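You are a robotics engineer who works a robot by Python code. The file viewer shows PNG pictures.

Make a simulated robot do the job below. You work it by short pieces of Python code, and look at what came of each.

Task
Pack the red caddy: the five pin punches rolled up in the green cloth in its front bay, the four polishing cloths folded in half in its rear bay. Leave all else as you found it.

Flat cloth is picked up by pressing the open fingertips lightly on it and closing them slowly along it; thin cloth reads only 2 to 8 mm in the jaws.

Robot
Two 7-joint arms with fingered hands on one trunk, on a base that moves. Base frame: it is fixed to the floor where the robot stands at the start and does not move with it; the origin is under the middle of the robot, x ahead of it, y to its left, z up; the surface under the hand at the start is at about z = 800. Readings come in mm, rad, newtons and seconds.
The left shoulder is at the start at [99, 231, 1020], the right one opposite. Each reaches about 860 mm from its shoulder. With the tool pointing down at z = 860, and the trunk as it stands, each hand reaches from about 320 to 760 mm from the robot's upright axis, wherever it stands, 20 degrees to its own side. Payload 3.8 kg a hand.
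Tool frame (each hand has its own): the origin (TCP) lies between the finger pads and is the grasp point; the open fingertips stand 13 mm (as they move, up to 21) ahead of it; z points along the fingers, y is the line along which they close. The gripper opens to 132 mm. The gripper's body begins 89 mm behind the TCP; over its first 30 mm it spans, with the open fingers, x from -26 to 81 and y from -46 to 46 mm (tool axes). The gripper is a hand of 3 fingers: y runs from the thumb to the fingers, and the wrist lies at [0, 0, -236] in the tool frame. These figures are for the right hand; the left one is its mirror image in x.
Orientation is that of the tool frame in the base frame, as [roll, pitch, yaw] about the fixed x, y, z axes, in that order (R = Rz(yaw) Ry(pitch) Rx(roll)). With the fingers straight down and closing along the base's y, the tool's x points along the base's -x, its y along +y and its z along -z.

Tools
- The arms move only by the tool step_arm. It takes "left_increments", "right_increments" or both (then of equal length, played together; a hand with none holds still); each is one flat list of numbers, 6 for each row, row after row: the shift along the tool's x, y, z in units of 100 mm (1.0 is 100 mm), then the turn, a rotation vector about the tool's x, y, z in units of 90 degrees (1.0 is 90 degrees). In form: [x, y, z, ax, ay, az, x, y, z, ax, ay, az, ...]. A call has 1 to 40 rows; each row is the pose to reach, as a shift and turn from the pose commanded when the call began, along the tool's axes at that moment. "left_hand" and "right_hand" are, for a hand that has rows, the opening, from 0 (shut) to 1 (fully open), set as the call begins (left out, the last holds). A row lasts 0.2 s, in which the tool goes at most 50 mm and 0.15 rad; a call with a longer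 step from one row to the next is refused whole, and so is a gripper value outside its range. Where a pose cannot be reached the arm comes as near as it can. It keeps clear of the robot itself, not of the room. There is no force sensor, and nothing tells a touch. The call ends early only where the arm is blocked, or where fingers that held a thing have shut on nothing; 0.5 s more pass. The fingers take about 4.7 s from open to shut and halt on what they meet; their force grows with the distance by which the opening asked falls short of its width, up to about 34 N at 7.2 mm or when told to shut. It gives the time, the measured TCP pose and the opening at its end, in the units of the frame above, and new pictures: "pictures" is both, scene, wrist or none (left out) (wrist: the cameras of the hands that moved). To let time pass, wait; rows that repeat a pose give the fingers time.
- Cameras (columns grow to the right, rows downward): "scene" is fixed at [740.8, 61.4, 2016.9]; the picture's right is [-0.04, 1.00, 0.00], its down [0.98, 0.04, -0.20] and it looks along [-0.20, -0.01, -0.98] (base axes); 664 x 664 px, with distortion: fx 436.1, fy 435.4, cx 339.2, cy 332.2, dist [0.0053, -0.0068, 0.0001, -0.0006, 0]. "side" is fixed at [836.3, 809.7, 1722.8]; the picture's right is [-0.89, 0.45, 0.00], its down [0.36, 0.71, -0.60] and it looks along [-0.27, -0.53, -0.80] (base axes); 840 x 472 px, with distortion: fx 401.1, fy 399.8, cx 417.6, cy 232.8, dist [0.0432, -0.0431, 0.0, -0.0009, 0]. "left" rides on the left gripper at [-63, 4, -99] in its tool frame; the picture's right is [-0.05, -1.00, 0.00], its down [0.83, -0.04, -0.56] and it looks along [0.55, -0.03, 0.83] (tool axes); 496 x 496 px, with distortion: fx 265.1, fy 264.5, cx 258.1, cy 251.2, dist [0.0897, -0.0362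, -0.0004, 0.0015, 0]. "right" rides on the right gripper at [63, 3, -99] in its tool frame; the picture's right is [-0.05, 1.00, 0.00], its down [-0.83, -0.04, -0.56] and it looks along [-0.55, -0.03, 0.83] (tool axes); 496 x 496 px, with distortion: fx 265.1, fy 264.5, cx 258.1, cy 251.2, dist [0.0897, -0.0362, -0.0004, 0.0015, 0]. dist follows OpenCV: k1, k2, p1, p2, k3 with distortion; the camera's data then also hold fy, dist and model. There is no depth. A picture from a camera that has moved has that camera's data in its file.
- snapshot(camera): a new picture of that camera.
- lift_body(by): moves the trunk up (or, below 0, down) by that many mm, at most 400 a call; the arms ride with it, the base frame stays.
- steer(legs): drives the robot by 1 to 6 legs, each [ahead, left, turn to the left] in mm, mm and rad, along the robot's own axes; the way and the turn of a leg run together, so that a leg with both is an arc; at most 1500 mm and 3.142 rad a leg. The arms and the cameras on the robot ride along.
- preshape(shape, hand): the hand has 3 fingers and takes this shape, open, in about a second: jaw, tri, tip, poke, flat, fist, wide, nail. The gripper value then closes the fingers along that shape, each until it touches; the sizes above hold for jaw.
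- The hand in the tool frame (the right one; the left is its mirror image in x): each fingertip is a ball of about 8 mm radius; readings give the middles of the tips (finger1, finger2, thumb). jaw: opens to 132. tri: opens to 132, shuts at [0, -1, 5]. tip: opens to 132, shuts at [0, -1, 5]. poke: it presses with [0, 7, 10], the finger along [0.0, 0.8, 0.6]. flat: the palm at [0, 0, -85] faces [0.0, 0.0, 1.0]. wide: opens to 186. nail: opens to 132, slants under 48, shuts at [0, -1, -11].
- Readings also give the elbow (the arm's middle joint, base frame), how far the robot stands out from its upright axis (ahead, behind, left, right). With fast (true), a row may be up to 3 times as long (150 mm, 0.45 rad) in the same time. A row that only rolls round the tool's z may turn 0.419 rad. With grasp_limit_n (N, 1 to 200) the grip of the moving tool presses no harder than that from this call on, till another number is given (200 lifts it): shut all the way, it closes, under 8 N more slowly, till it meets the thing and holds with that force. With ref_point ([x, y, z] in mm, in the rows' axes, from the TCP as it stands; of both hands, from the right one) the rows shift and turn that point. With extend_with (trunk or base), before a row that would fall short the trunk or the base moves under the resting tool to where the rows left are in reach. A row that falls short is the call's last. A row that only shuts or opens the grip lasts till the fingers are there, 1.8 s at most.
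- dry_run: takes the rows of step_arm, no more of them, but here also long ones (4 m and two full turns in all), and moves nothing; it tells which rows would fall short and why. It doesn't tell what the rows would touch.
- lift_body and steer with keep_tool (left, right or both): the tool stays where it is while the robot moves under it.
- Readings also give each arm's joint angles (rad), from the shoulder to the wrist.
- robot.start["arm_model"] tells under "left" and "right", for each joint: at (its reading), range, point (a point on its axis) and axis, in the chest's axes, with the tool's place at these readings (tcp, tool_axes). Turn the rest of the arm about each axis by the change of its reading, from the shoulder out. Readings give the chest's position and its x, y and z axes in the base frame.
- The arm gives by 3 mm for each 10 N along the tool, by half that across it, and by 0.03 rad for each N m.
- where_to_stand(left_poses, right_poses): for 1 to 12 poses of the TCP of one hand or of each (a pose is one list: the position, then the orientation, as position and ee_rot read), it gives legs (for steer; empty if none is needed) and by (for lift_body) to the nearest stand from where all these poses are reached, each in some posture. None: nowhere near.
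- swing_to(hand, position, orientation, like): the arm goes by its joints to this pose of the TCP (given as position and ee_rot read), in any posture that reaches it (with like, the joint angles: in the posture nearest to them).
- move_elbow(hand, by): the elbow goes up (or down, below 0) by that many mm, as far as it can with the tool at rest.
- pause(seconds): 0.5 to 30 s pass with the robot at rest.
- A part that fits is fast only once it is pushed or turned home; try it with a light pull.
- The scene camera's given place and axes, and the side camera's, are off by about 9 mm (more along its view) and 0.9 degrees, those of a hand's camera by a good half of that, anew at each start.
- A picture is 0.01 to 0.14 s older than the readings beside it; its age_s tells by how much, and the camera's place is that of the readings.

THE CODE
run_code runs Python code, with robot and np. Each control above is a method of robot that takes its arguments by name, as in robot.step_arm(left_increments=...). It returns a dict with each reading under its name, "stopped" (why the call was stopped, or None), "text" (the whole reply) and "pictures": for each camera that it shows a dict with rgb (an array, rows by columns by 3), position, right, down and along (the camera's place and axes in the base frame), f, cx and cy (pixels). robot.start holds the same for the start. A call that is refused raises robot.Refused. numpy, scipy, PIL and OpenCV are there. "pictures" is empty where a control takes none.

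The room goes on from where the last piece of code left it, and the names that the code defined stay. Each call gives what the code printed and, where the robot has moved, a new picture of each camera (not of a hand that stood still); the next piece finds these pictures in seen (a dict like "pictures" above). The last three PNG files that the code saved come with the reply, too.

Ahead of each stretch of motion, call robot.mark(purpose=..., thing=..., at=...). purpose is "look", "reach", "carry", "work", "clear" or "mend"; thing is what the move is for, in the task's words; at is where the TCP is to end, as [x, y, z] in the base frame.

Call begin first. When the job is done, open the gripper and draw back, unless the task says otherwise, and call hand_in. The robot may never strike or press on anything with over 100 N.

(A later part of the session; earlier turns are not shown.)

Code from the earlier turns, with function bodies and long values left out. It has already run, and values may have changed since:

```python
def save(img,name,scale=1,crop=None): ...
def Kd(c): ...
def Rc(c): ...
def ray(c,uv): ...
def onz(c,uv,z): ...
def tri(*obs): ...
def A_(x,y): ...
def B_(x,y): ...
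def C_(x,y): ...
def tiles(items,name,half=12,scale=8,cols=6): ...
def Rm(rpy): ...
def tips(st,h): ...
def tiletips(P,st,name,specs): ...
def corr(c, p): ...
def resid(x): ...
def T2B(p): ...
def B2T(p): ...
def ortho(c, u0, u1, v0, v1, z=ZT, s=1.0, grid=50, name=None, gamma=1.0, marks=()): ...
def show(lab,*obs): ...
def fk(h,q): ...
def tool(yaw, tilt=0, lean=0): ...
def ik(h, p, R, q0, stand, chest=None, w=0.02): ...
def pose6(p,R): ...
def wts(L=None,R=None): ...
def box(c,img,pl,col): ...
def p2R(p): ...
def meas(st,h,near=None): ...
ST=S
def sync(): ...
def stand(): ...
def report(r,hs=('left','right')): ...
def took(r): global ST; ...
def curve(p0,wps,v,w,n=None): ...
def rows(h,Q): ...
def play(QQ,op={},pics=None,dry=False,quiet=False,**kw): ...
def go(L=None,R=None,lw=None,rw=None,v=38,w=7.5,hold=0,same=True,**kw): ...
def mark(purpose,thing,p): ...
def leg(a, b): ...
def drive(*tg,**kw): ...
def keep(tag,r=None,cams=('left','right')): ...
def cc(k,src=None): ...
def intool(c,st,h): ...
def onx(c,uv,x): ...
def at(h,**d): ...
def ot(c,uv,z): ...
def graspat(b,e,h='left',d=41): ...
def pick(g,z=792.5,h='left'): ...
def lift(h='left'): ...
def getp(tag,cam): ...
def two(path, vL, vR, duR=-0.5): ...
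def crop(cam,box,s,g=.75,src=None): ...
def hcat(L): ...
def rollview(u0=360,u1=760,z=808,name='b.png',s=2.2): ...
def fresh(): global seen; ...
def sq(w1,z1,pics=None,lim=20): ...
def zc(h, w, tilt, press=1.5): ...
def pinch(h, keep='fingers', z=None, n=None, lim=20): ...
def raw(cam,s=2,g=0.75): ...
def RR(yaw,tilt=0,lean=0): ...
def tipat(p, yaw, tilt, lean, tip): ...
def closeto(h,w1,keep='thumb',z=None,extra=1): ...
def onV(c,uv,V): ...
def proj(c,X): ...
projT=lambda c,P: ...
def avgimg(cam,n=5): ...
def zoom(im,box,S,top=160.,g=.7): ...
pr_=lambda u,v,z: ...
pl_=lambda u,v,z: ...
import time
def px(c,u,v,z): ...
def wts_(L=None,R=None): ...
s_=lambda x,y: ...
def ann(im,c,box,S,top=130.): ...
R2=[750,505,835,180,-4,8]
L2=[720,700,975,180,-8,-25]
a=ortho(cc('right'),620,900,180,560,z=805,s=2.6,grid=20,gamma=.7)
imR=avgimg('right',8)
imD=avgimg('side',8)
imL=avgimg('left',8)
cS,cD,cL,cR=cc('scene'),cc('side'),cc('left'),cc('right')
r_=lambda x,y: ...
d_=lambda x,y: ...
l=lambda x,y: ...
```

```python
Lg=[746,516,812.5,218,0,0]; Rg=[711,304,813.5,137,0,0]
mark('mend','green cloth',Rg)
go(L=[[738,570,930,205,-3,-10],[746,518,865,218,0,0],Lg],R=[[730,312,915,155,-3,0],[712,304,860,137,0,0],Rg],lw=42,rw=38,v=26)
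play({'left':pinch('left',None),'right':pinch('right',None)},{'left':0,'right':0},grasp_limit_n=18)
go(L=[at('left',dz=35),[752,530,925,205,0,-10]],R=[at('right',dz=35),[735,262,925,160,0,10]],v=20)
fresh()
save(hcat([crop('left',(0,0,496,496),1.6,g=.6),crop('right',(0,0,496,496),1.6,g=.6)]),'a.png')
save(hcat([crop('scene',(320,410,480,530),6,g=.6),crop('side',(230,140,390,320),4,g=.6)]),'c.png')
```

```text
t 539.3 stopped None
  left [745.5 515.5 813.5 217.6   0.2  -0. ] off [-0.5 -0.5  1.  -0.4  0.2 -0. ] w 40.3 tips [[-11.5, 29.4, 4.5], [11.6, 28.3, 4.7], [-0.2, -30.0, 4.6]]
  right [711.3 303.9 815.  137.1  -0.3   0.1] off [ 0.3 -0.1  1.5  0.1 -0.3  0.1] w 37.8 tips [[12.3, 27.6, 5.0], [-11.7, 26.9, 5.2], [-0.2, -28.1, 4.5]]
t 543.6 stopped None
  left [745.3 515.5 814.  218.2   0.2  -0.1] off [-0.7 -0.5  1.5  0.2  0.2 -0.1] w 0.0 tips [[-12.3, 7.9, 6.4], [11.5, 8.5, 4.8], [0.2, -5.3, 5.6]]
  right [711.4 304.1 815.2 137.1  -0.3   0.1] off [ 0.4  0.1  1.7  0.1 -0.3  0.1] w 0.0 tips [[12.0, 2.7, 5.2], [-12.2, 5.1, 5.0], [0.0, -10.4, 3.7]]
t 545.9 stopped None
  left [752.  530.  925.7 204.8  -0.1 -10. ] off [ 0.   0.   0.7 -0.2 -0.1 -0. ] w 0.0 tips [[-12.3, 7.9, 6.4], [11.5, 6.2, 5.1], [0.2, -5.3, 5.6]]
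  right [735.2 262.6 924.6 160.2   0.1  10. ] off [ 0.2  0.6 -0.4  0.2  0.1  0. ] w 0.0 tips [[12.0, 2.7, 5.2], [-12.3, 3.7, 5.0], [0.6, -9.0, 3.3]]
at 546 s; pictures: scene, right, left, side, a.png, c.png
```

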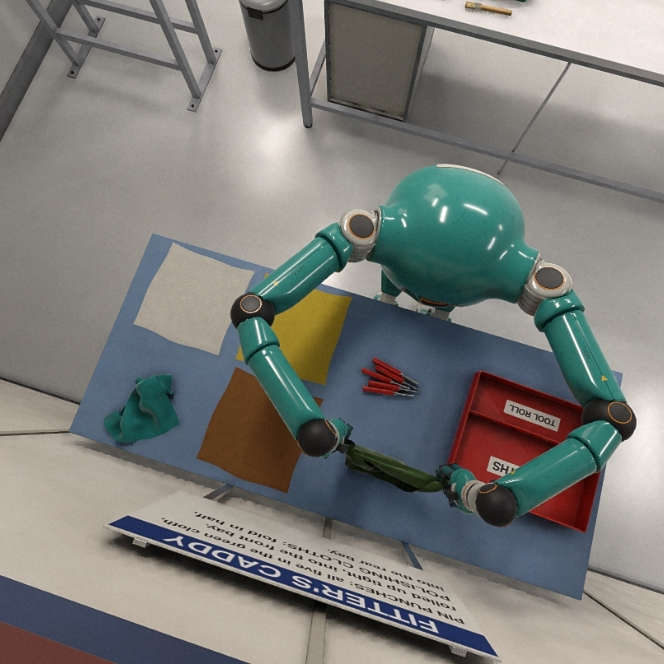

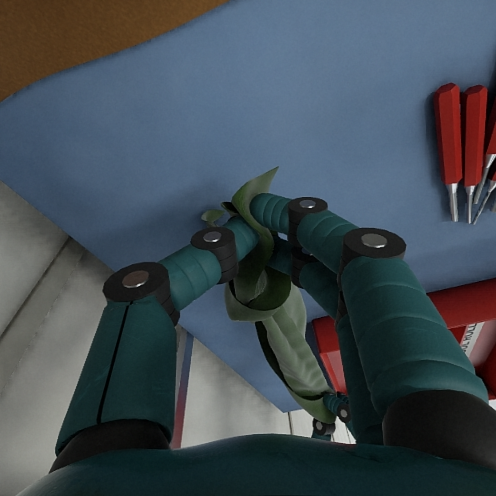

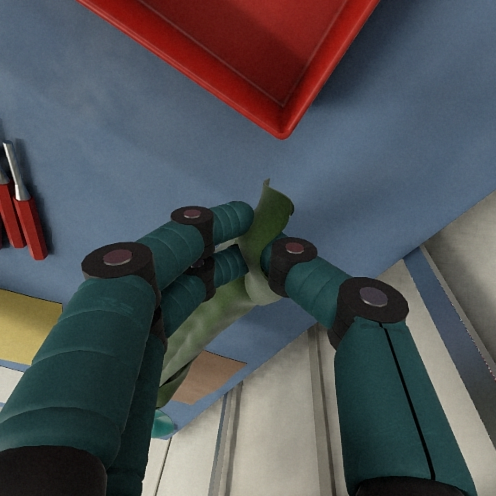

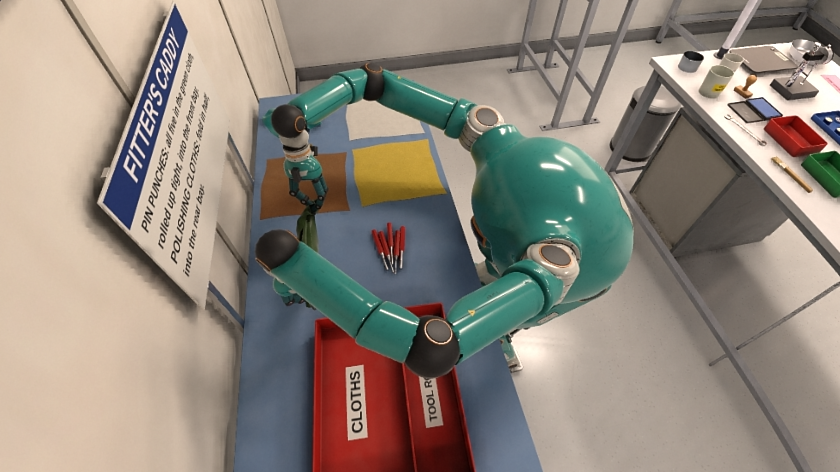

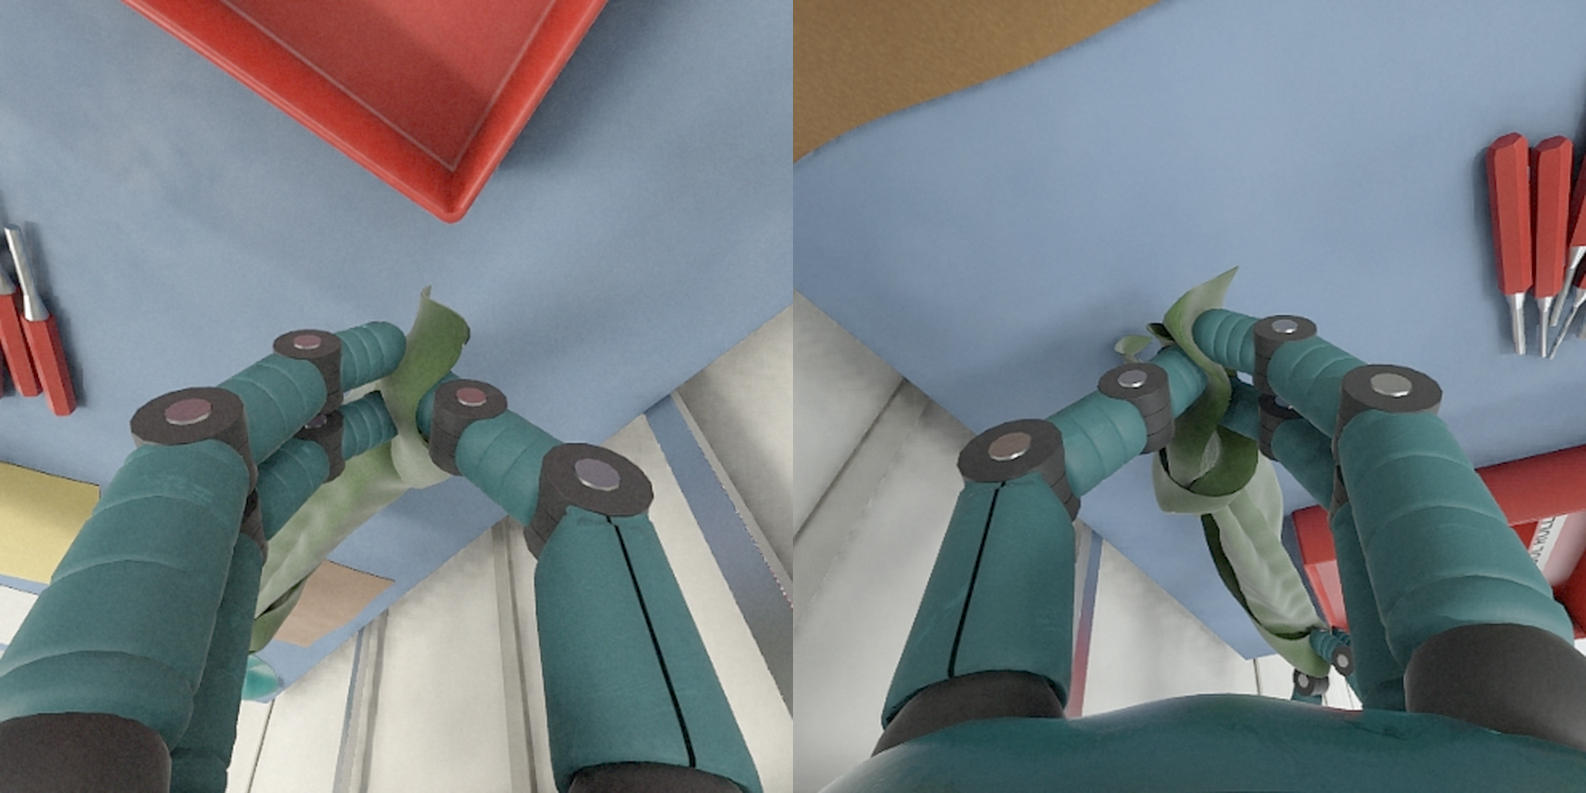

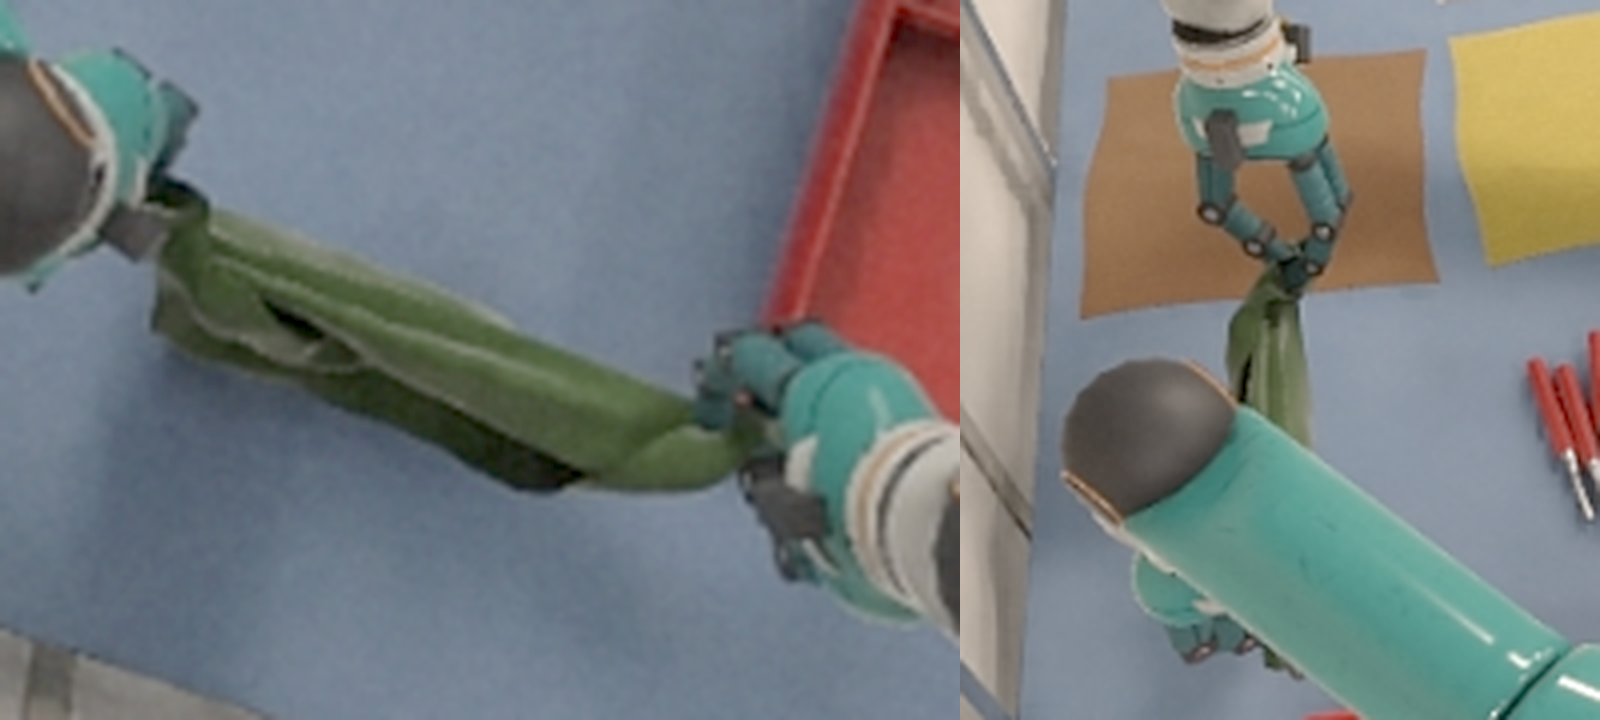

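```python
mark('mend','green cloth',(738,225,975))
for vl,vr,z in [(540,245,955),(548,228,975)]:
    go(L=[[750,vl,z,195,-5,-18]],R=[[740,vr,z,170,-5,18]],v=10)
    m=meas(ST,'left',190); n=meas(ST,'right',170)
    if abs(m[1]-vl)+abs(n[1]-vr)>3: break
fresh()
save(hcat([crop('left',(0,0,496,496),1.6,g=.6),crop('right',(0,0,496,496),1.6,g=.6)]),'a.png')
save(hcat([crop('scene',(310,410,480,530),6,g=.6),crop('side',(230,140,390,320),4,g=.6)]),'c.png')
```

```text
t 548.0 stopped None
  left [749.6 538.6 955.1 194.8  -5.  -18.3] off [-0.4 -1.4  0.1 -0.2 -0.  -0.3] w 0.0 tips [[-12.3, 7.9, 6.4], [11.5, 6.2, 5.1], [0.2, -5.3, 5.6]]
  right [740.  245.5 955.6 169.9  -5.3  18.1] off [ 0.   0.5  0.6 -0.1 -0.3  0.1] w 0.0 tips [[12.2, 1.7, 4.2], [-12.3, 4.8, 5.1], [0.6, -9.0, 3.3]]
t 549.6 stopped None
  left [749.7 547.2 975.8 195.   -5.1 -18.1] off [-0.3 -0.8  0.8  0.  -0.1 -0.1] w 0.0 tips [[-12.3, 7.9, 6.4], [11.5, 6.2, 5.1], [0.2, -5.3, 5.6]]
  right [740.  228.3 975.1 169.7  -5.2  18. ] off [-0.   0.3  0.1 -0.3 -0.2  0. ] w 0.0 tips [[12.0, 3.6, 4.9], [-11.9, 4.2, 5.1], [0.6, -9.0, 3.3]]
at 551 s; pictures: scene, right, left, side, a.png, c.png
```

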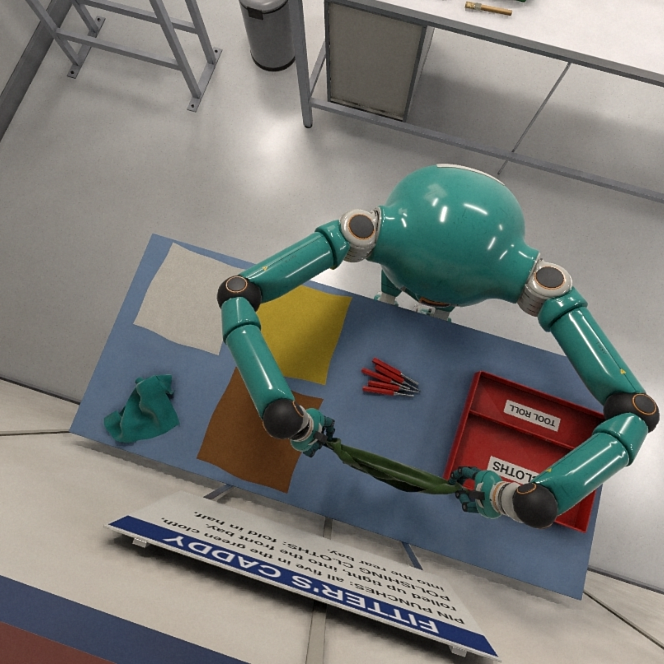

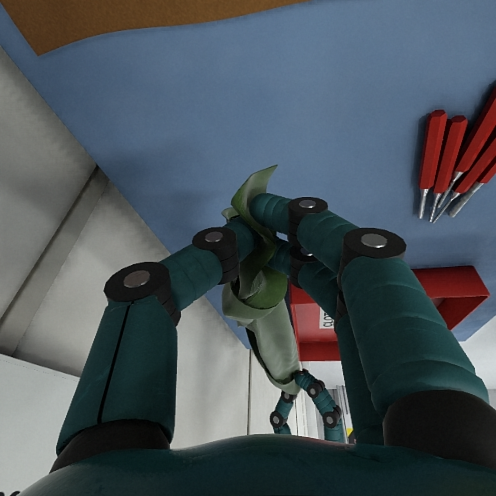

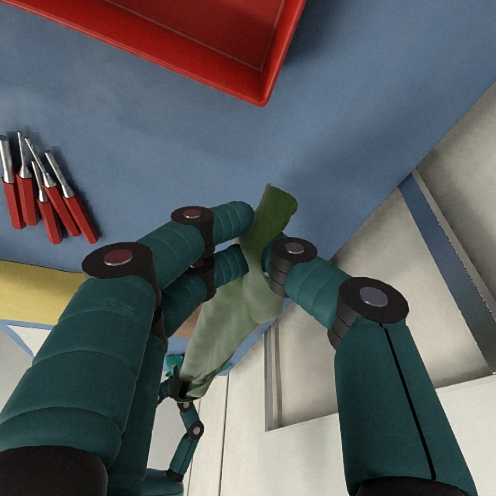

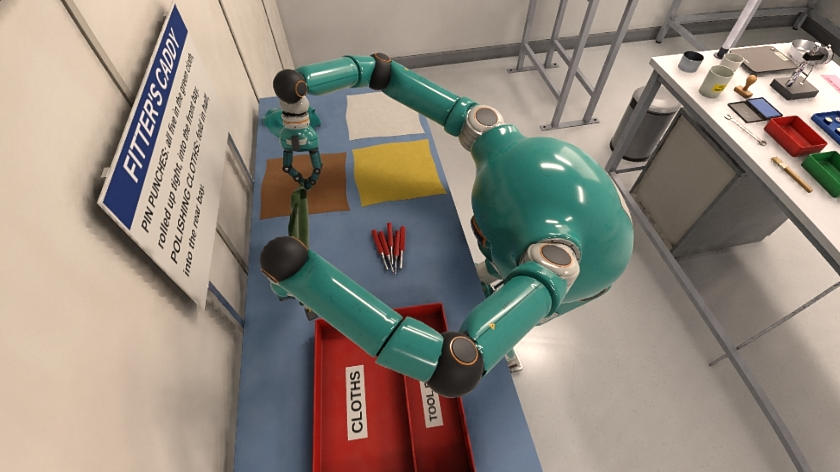

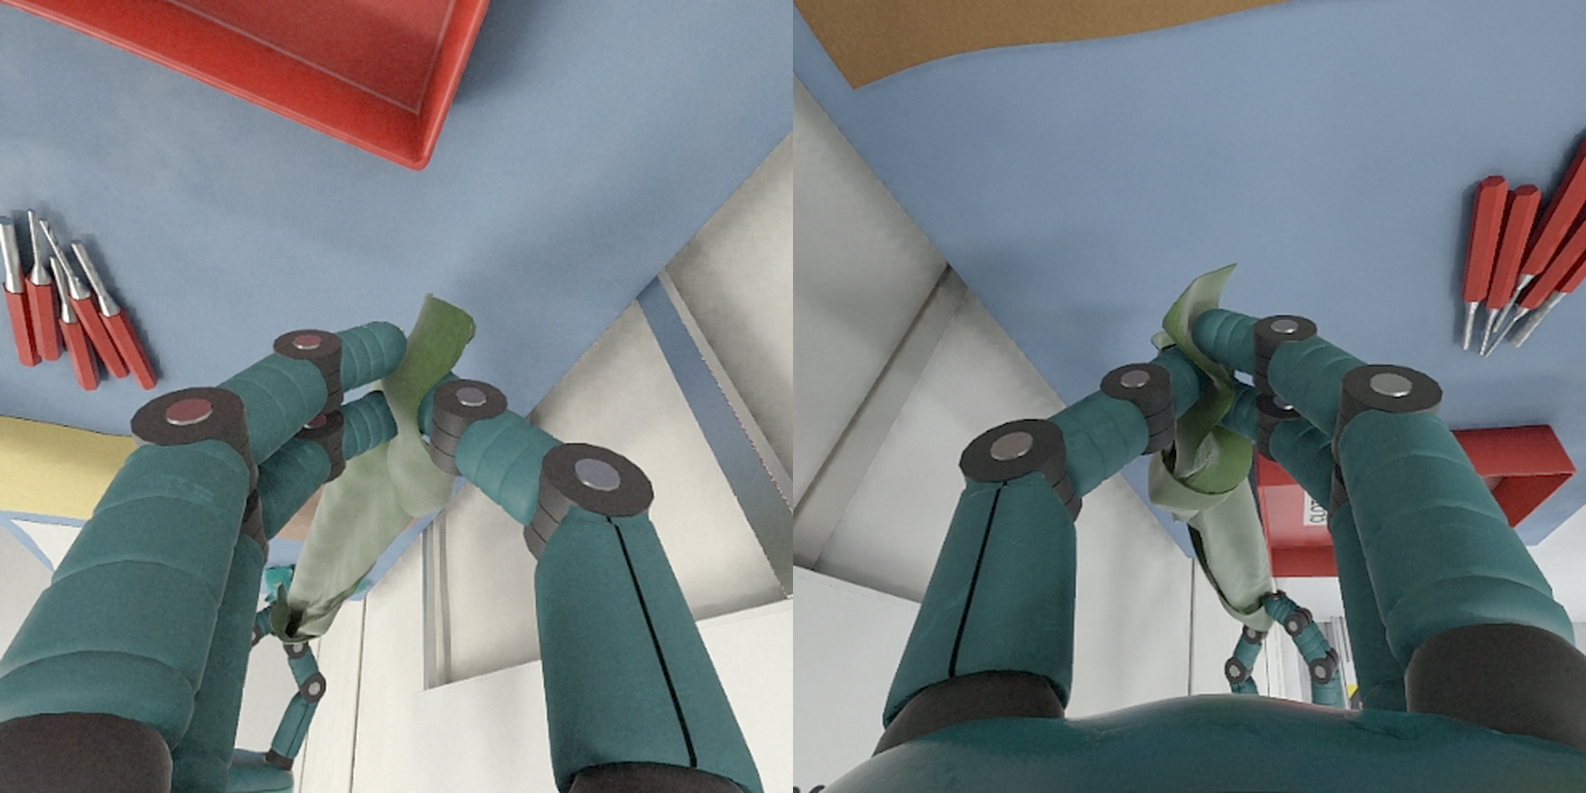

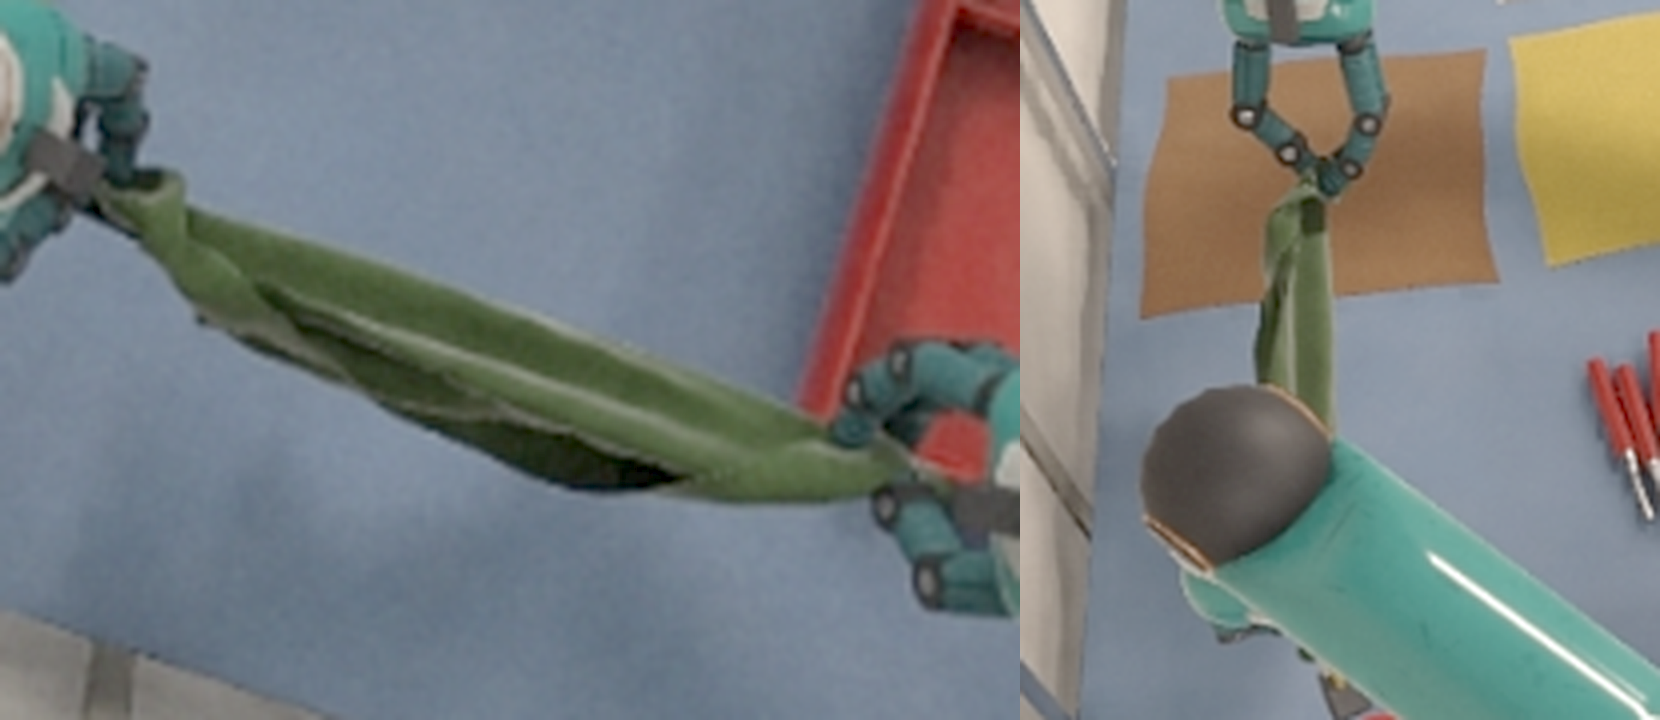

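```python
fresh()
imR=avgimg('right',8); imL=avgimg('left',8); imS=avgimg('scene',10); imD=avgimg('side',10)
save(hcat([zoom(imR,(200,150,330,410),4.4,top=110.,g=.8),zoom(imL,(145,320,235,430),9,top=150.,g=.8)]),'a.png')
save(hcat([zoom(imS,(315,425,385,490),13,top=130.,g=.8),zoom(imD,(280,175,320,240),13,top=150.,g=.8)]),'c.png')
```

```text
at 551 s; pictures: a.png, c.png
```

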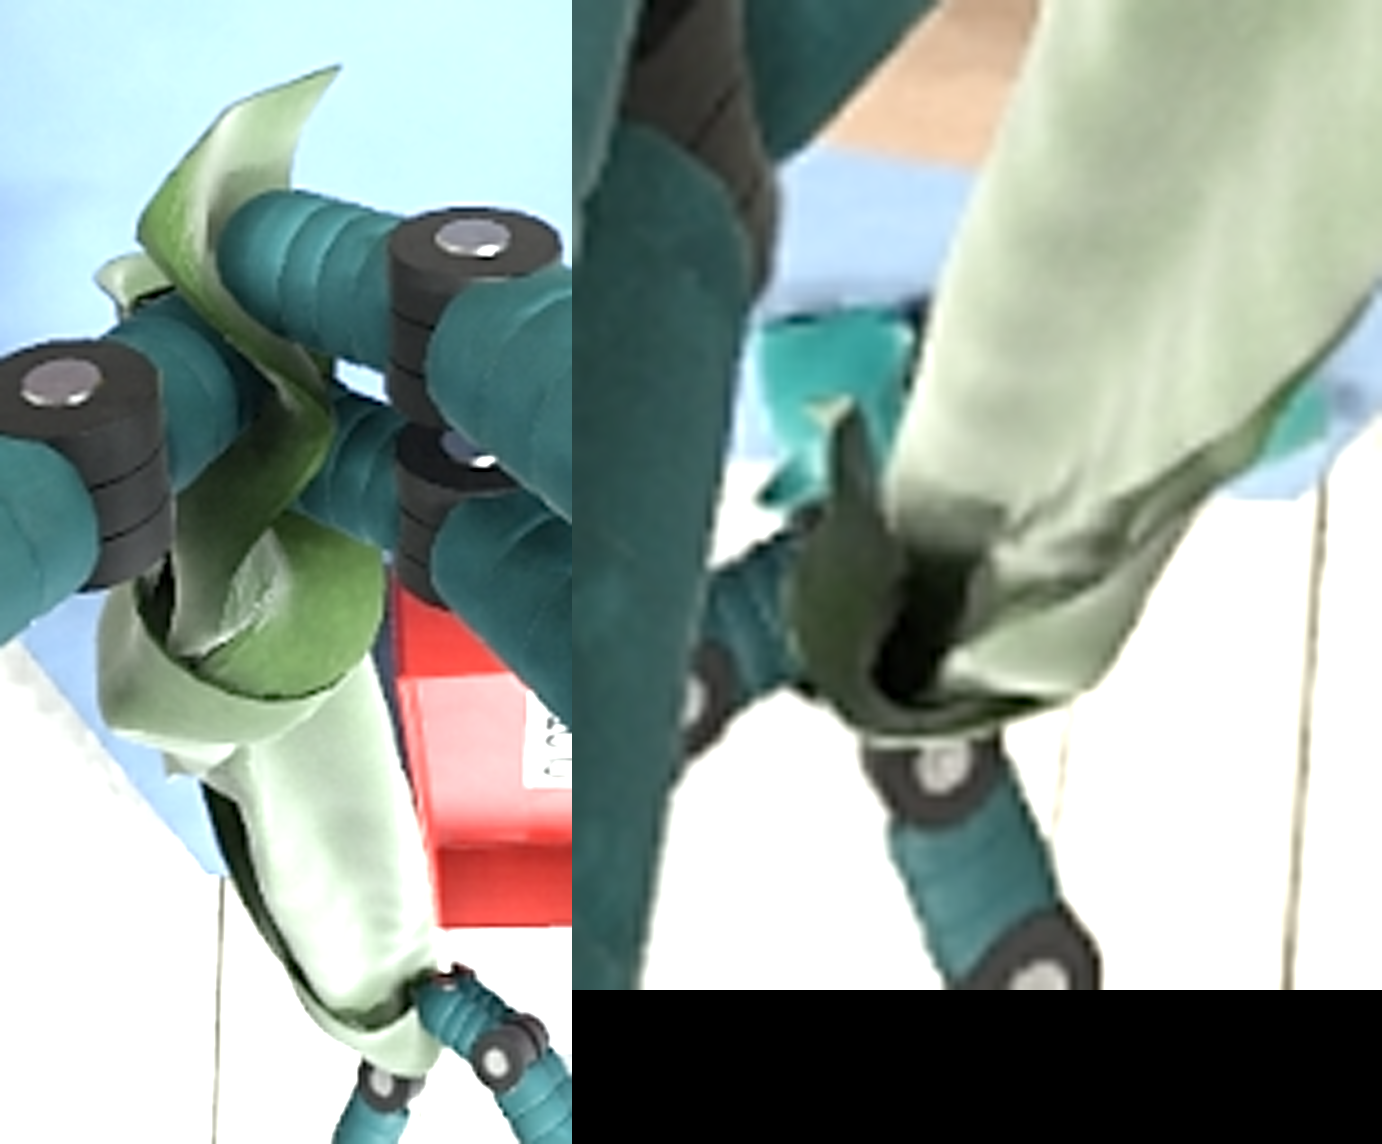

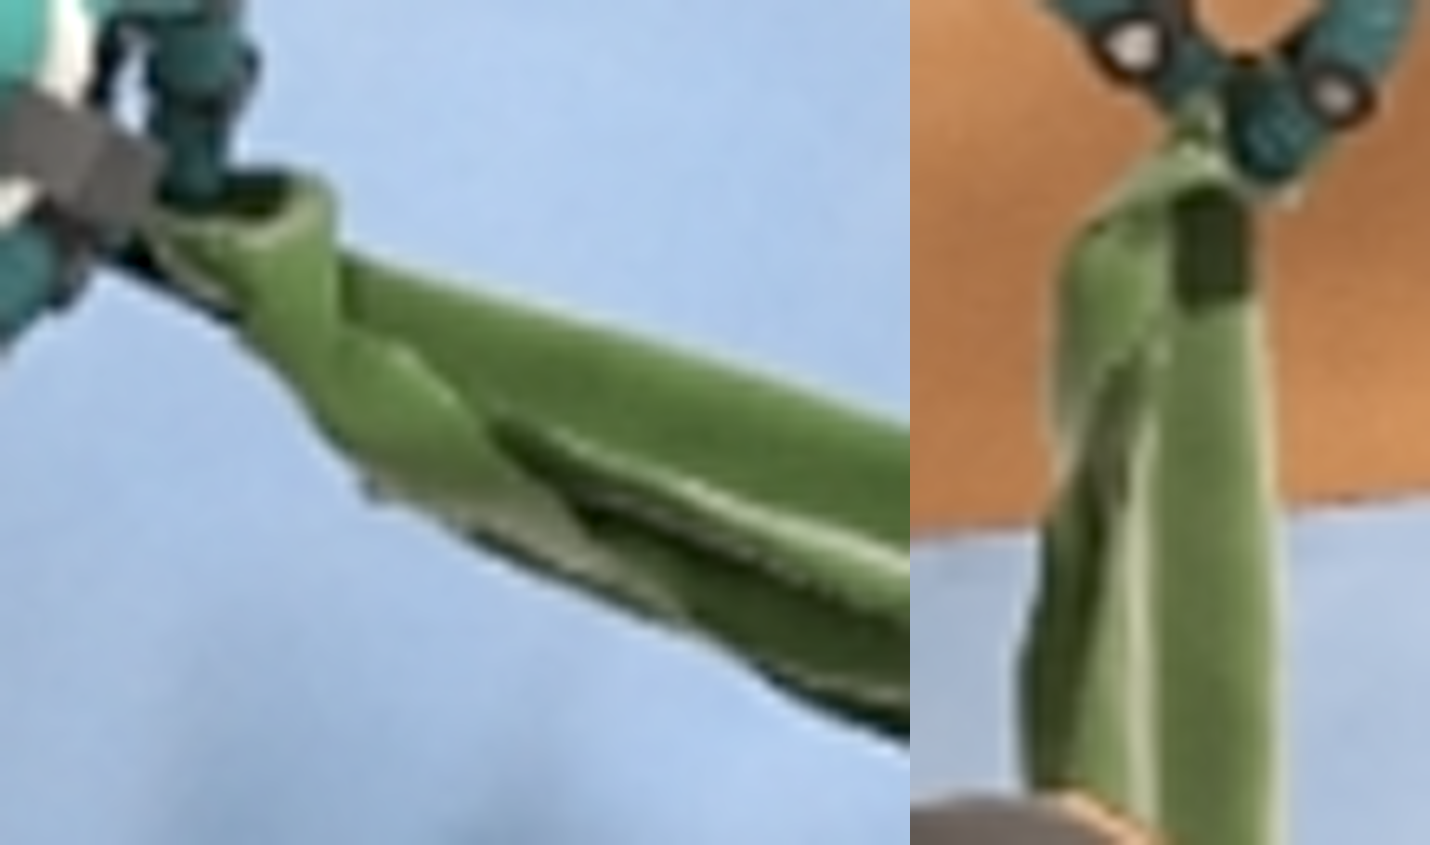

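```python
go(L=[at('left',dv=5)],R=[at('right',dv=-9)],v=7)
Lu=[740,430,1200,185,-38,-26]; Rv=[745,190,975,180,-8,48]
mark('mend','green cloth',Lu)
go(L=[[748,490,1075,190,-20,-22]],R=[[742,275,1010,175,-10,28]],v=26,quiet=True)
go(L=[[745,470,1115,188,-26,-24],Lu],R=[at('right',dz=6,dv=-4),Rv],rw=50,v=20)
time.sleep(2)
fresh()
save(hcat([crop('left',(0,0,496,496),1.6,g=.6),crop('right',(0,0,496,496),1.6,g=.6)]),'a.png')
save(hcat([crop('scene',(330,410,490,530),6,g=.6),crop('side',(230,140,390,320),4,g=.6)]),'c.png')
```

```text
t 551.6 stopped None
  left [750.  551.7 975.4 194.9  -5.  -18.1] off [-0.  -1.3  0.4 -0.1 -0.  -0.1] w 0.0 tips [[-12.4, 7.8, 6.1], [11.5, 6.2, 5.1], [0.2, -5.3, 5.6]]
  right [740.  220.3 974.8 169.6  -5.3  18.1] off [ 0.   1.3 -0.2 -0.4 -0.3  0.1] w 0.0 tips [[12.0, 2.3, 5.1], [-11.9, 4.2, 5.1], [0.6, -9.0, 3.3]]
t 556.0 stopped None
  left [ 740.   430.5 1200.8  184.9  -37.9  -26. ] off [ 0.   0.5  0.8 -0.1  0.1  0. ] w 0.0 tips [[-12.4, 7.8, 6.1], [11.5, 6.2, 5.1], [0.2, -5.3, 5.6]]
  right [745.6 189.7 974.9 179.9  -8.4  47.9] off [ 0.6 -0.3 -0.1 -0.1 -0.4 -0.1] w 49.9 tips [[12.5, 33.2, 5.0], [-12.5, 32.2, 6.2], [0.1, -34.1, 5.2]]
at 559 s; pictures: scene, right, left, side, a.png, c.png
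```

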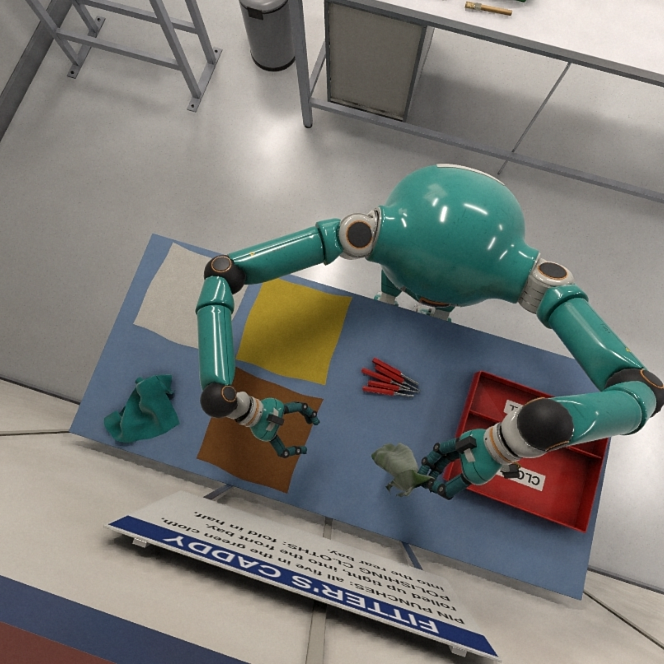

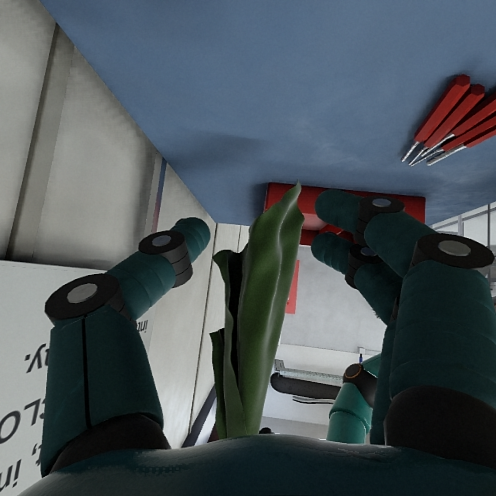

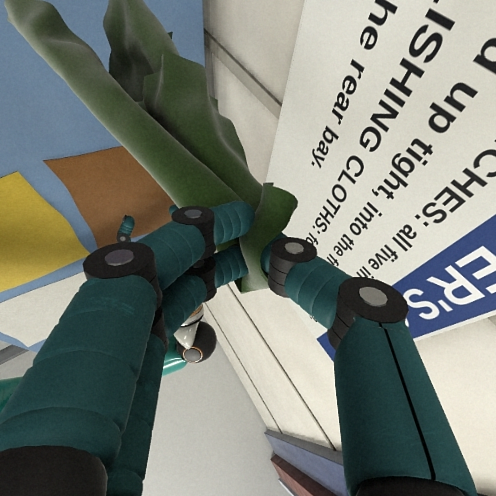

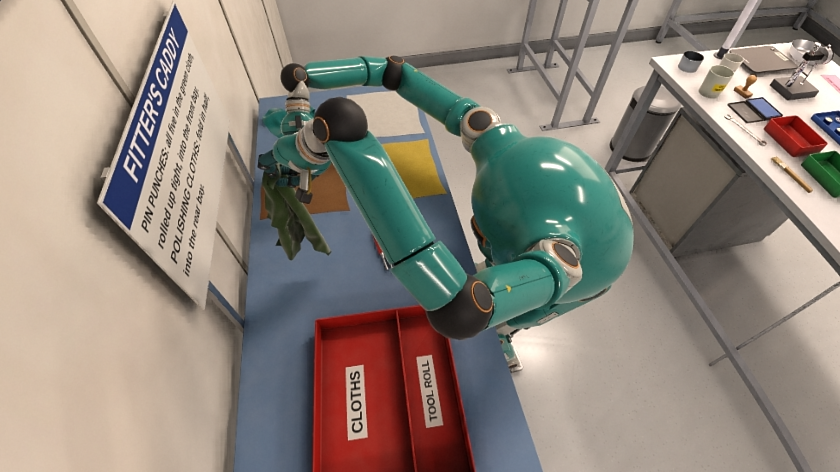

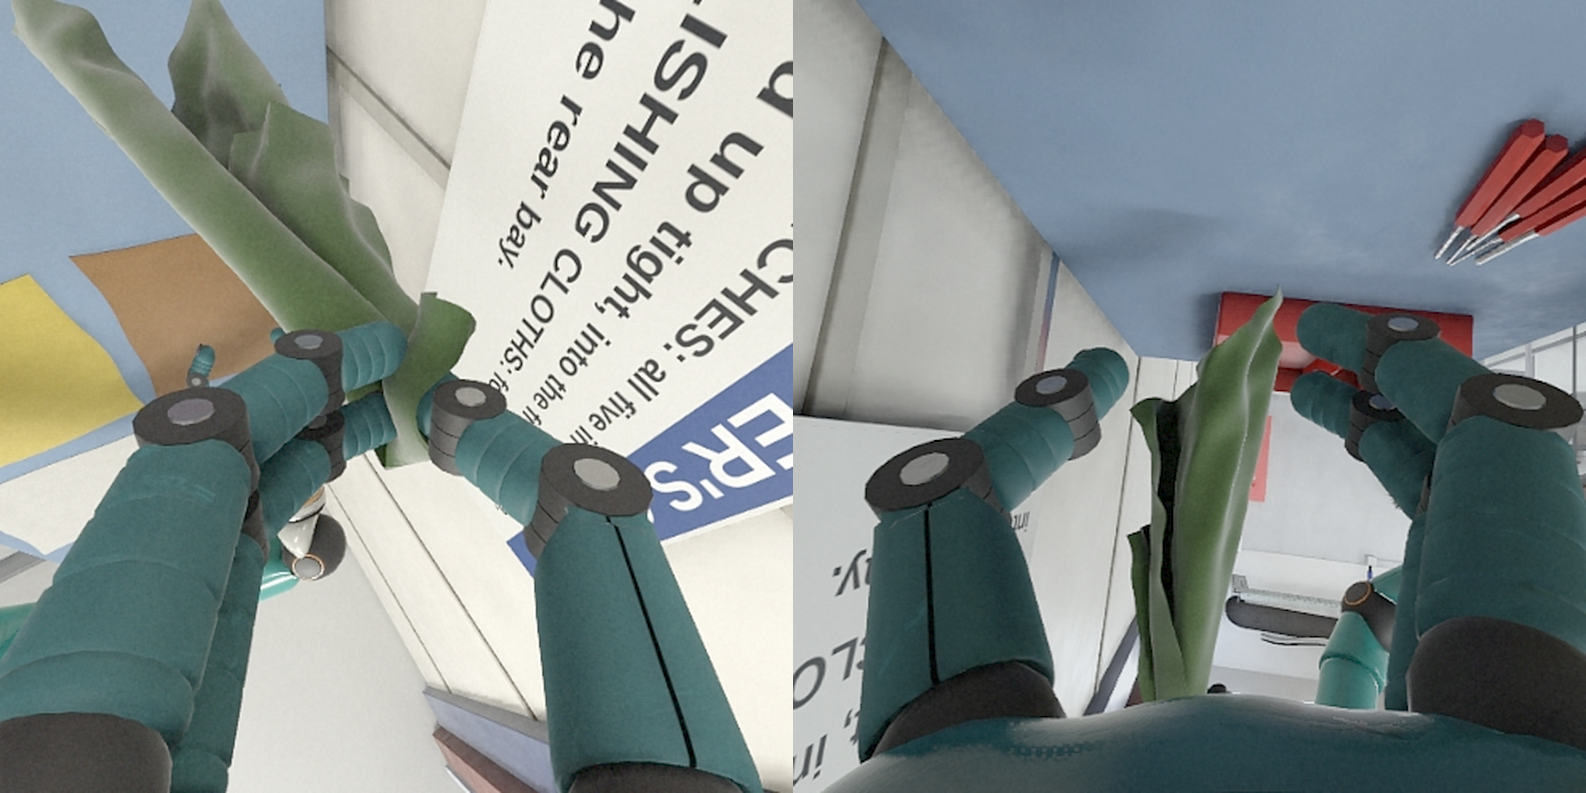

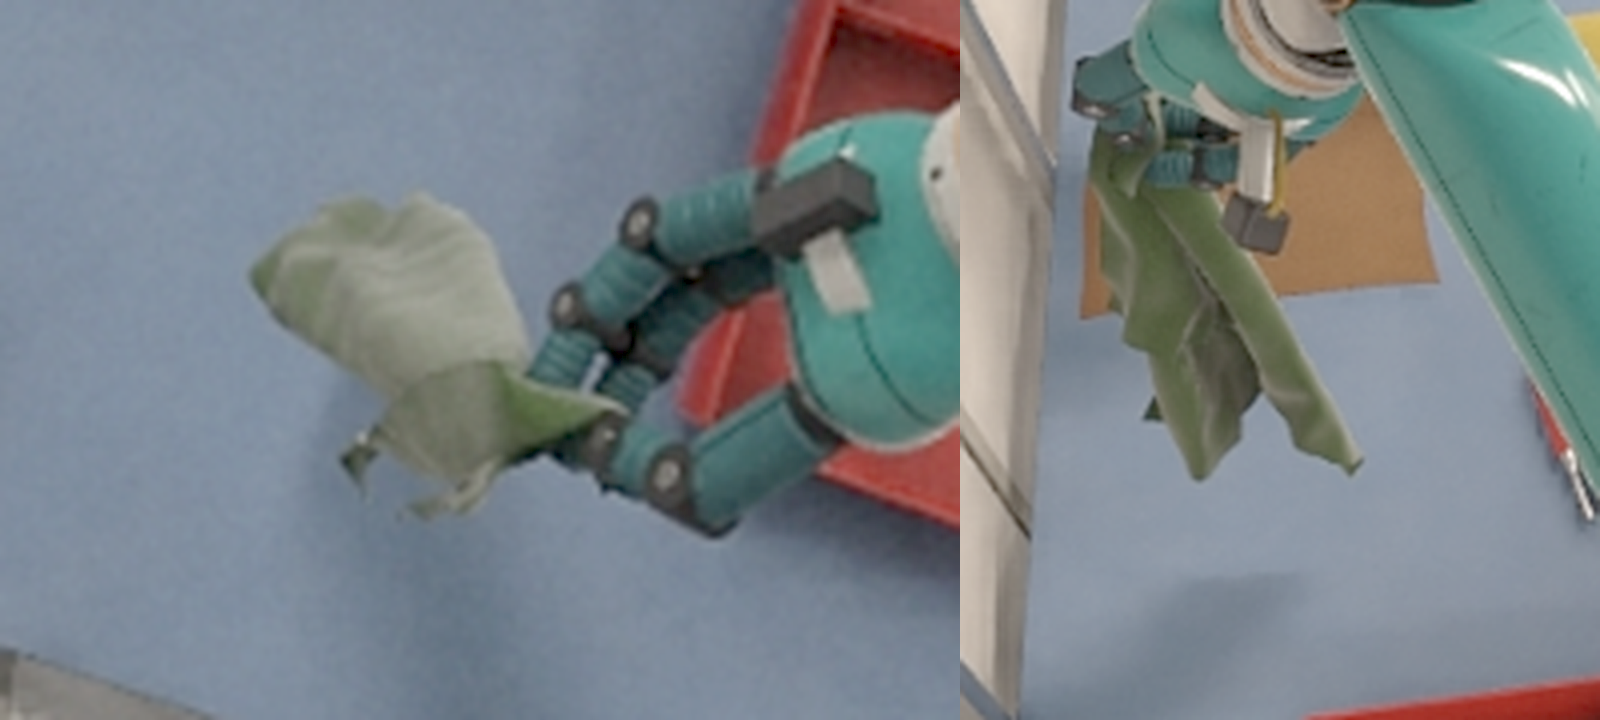

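```python
fresh()
imR=avgimg('right',8); imL=avgimg('left',6); imS=avgimg('scene',8); imD=avgimg('side',8)
save(hcat([zoom(imR,(195,170,320,450),4.2,top=110.,g=.8),zoom(imL,(0,0,310,310),3.6,top=140.,g=.8)]),'a.png')
save(hcat([zoom(imS,(365,435,445,505),11,top=150.,g=.8),zoom(imD,(255,160,340,270),9,top=150.,g=.8)]),'c.png')
```

```text
at 561 s; pictures: a.png, c.png
```

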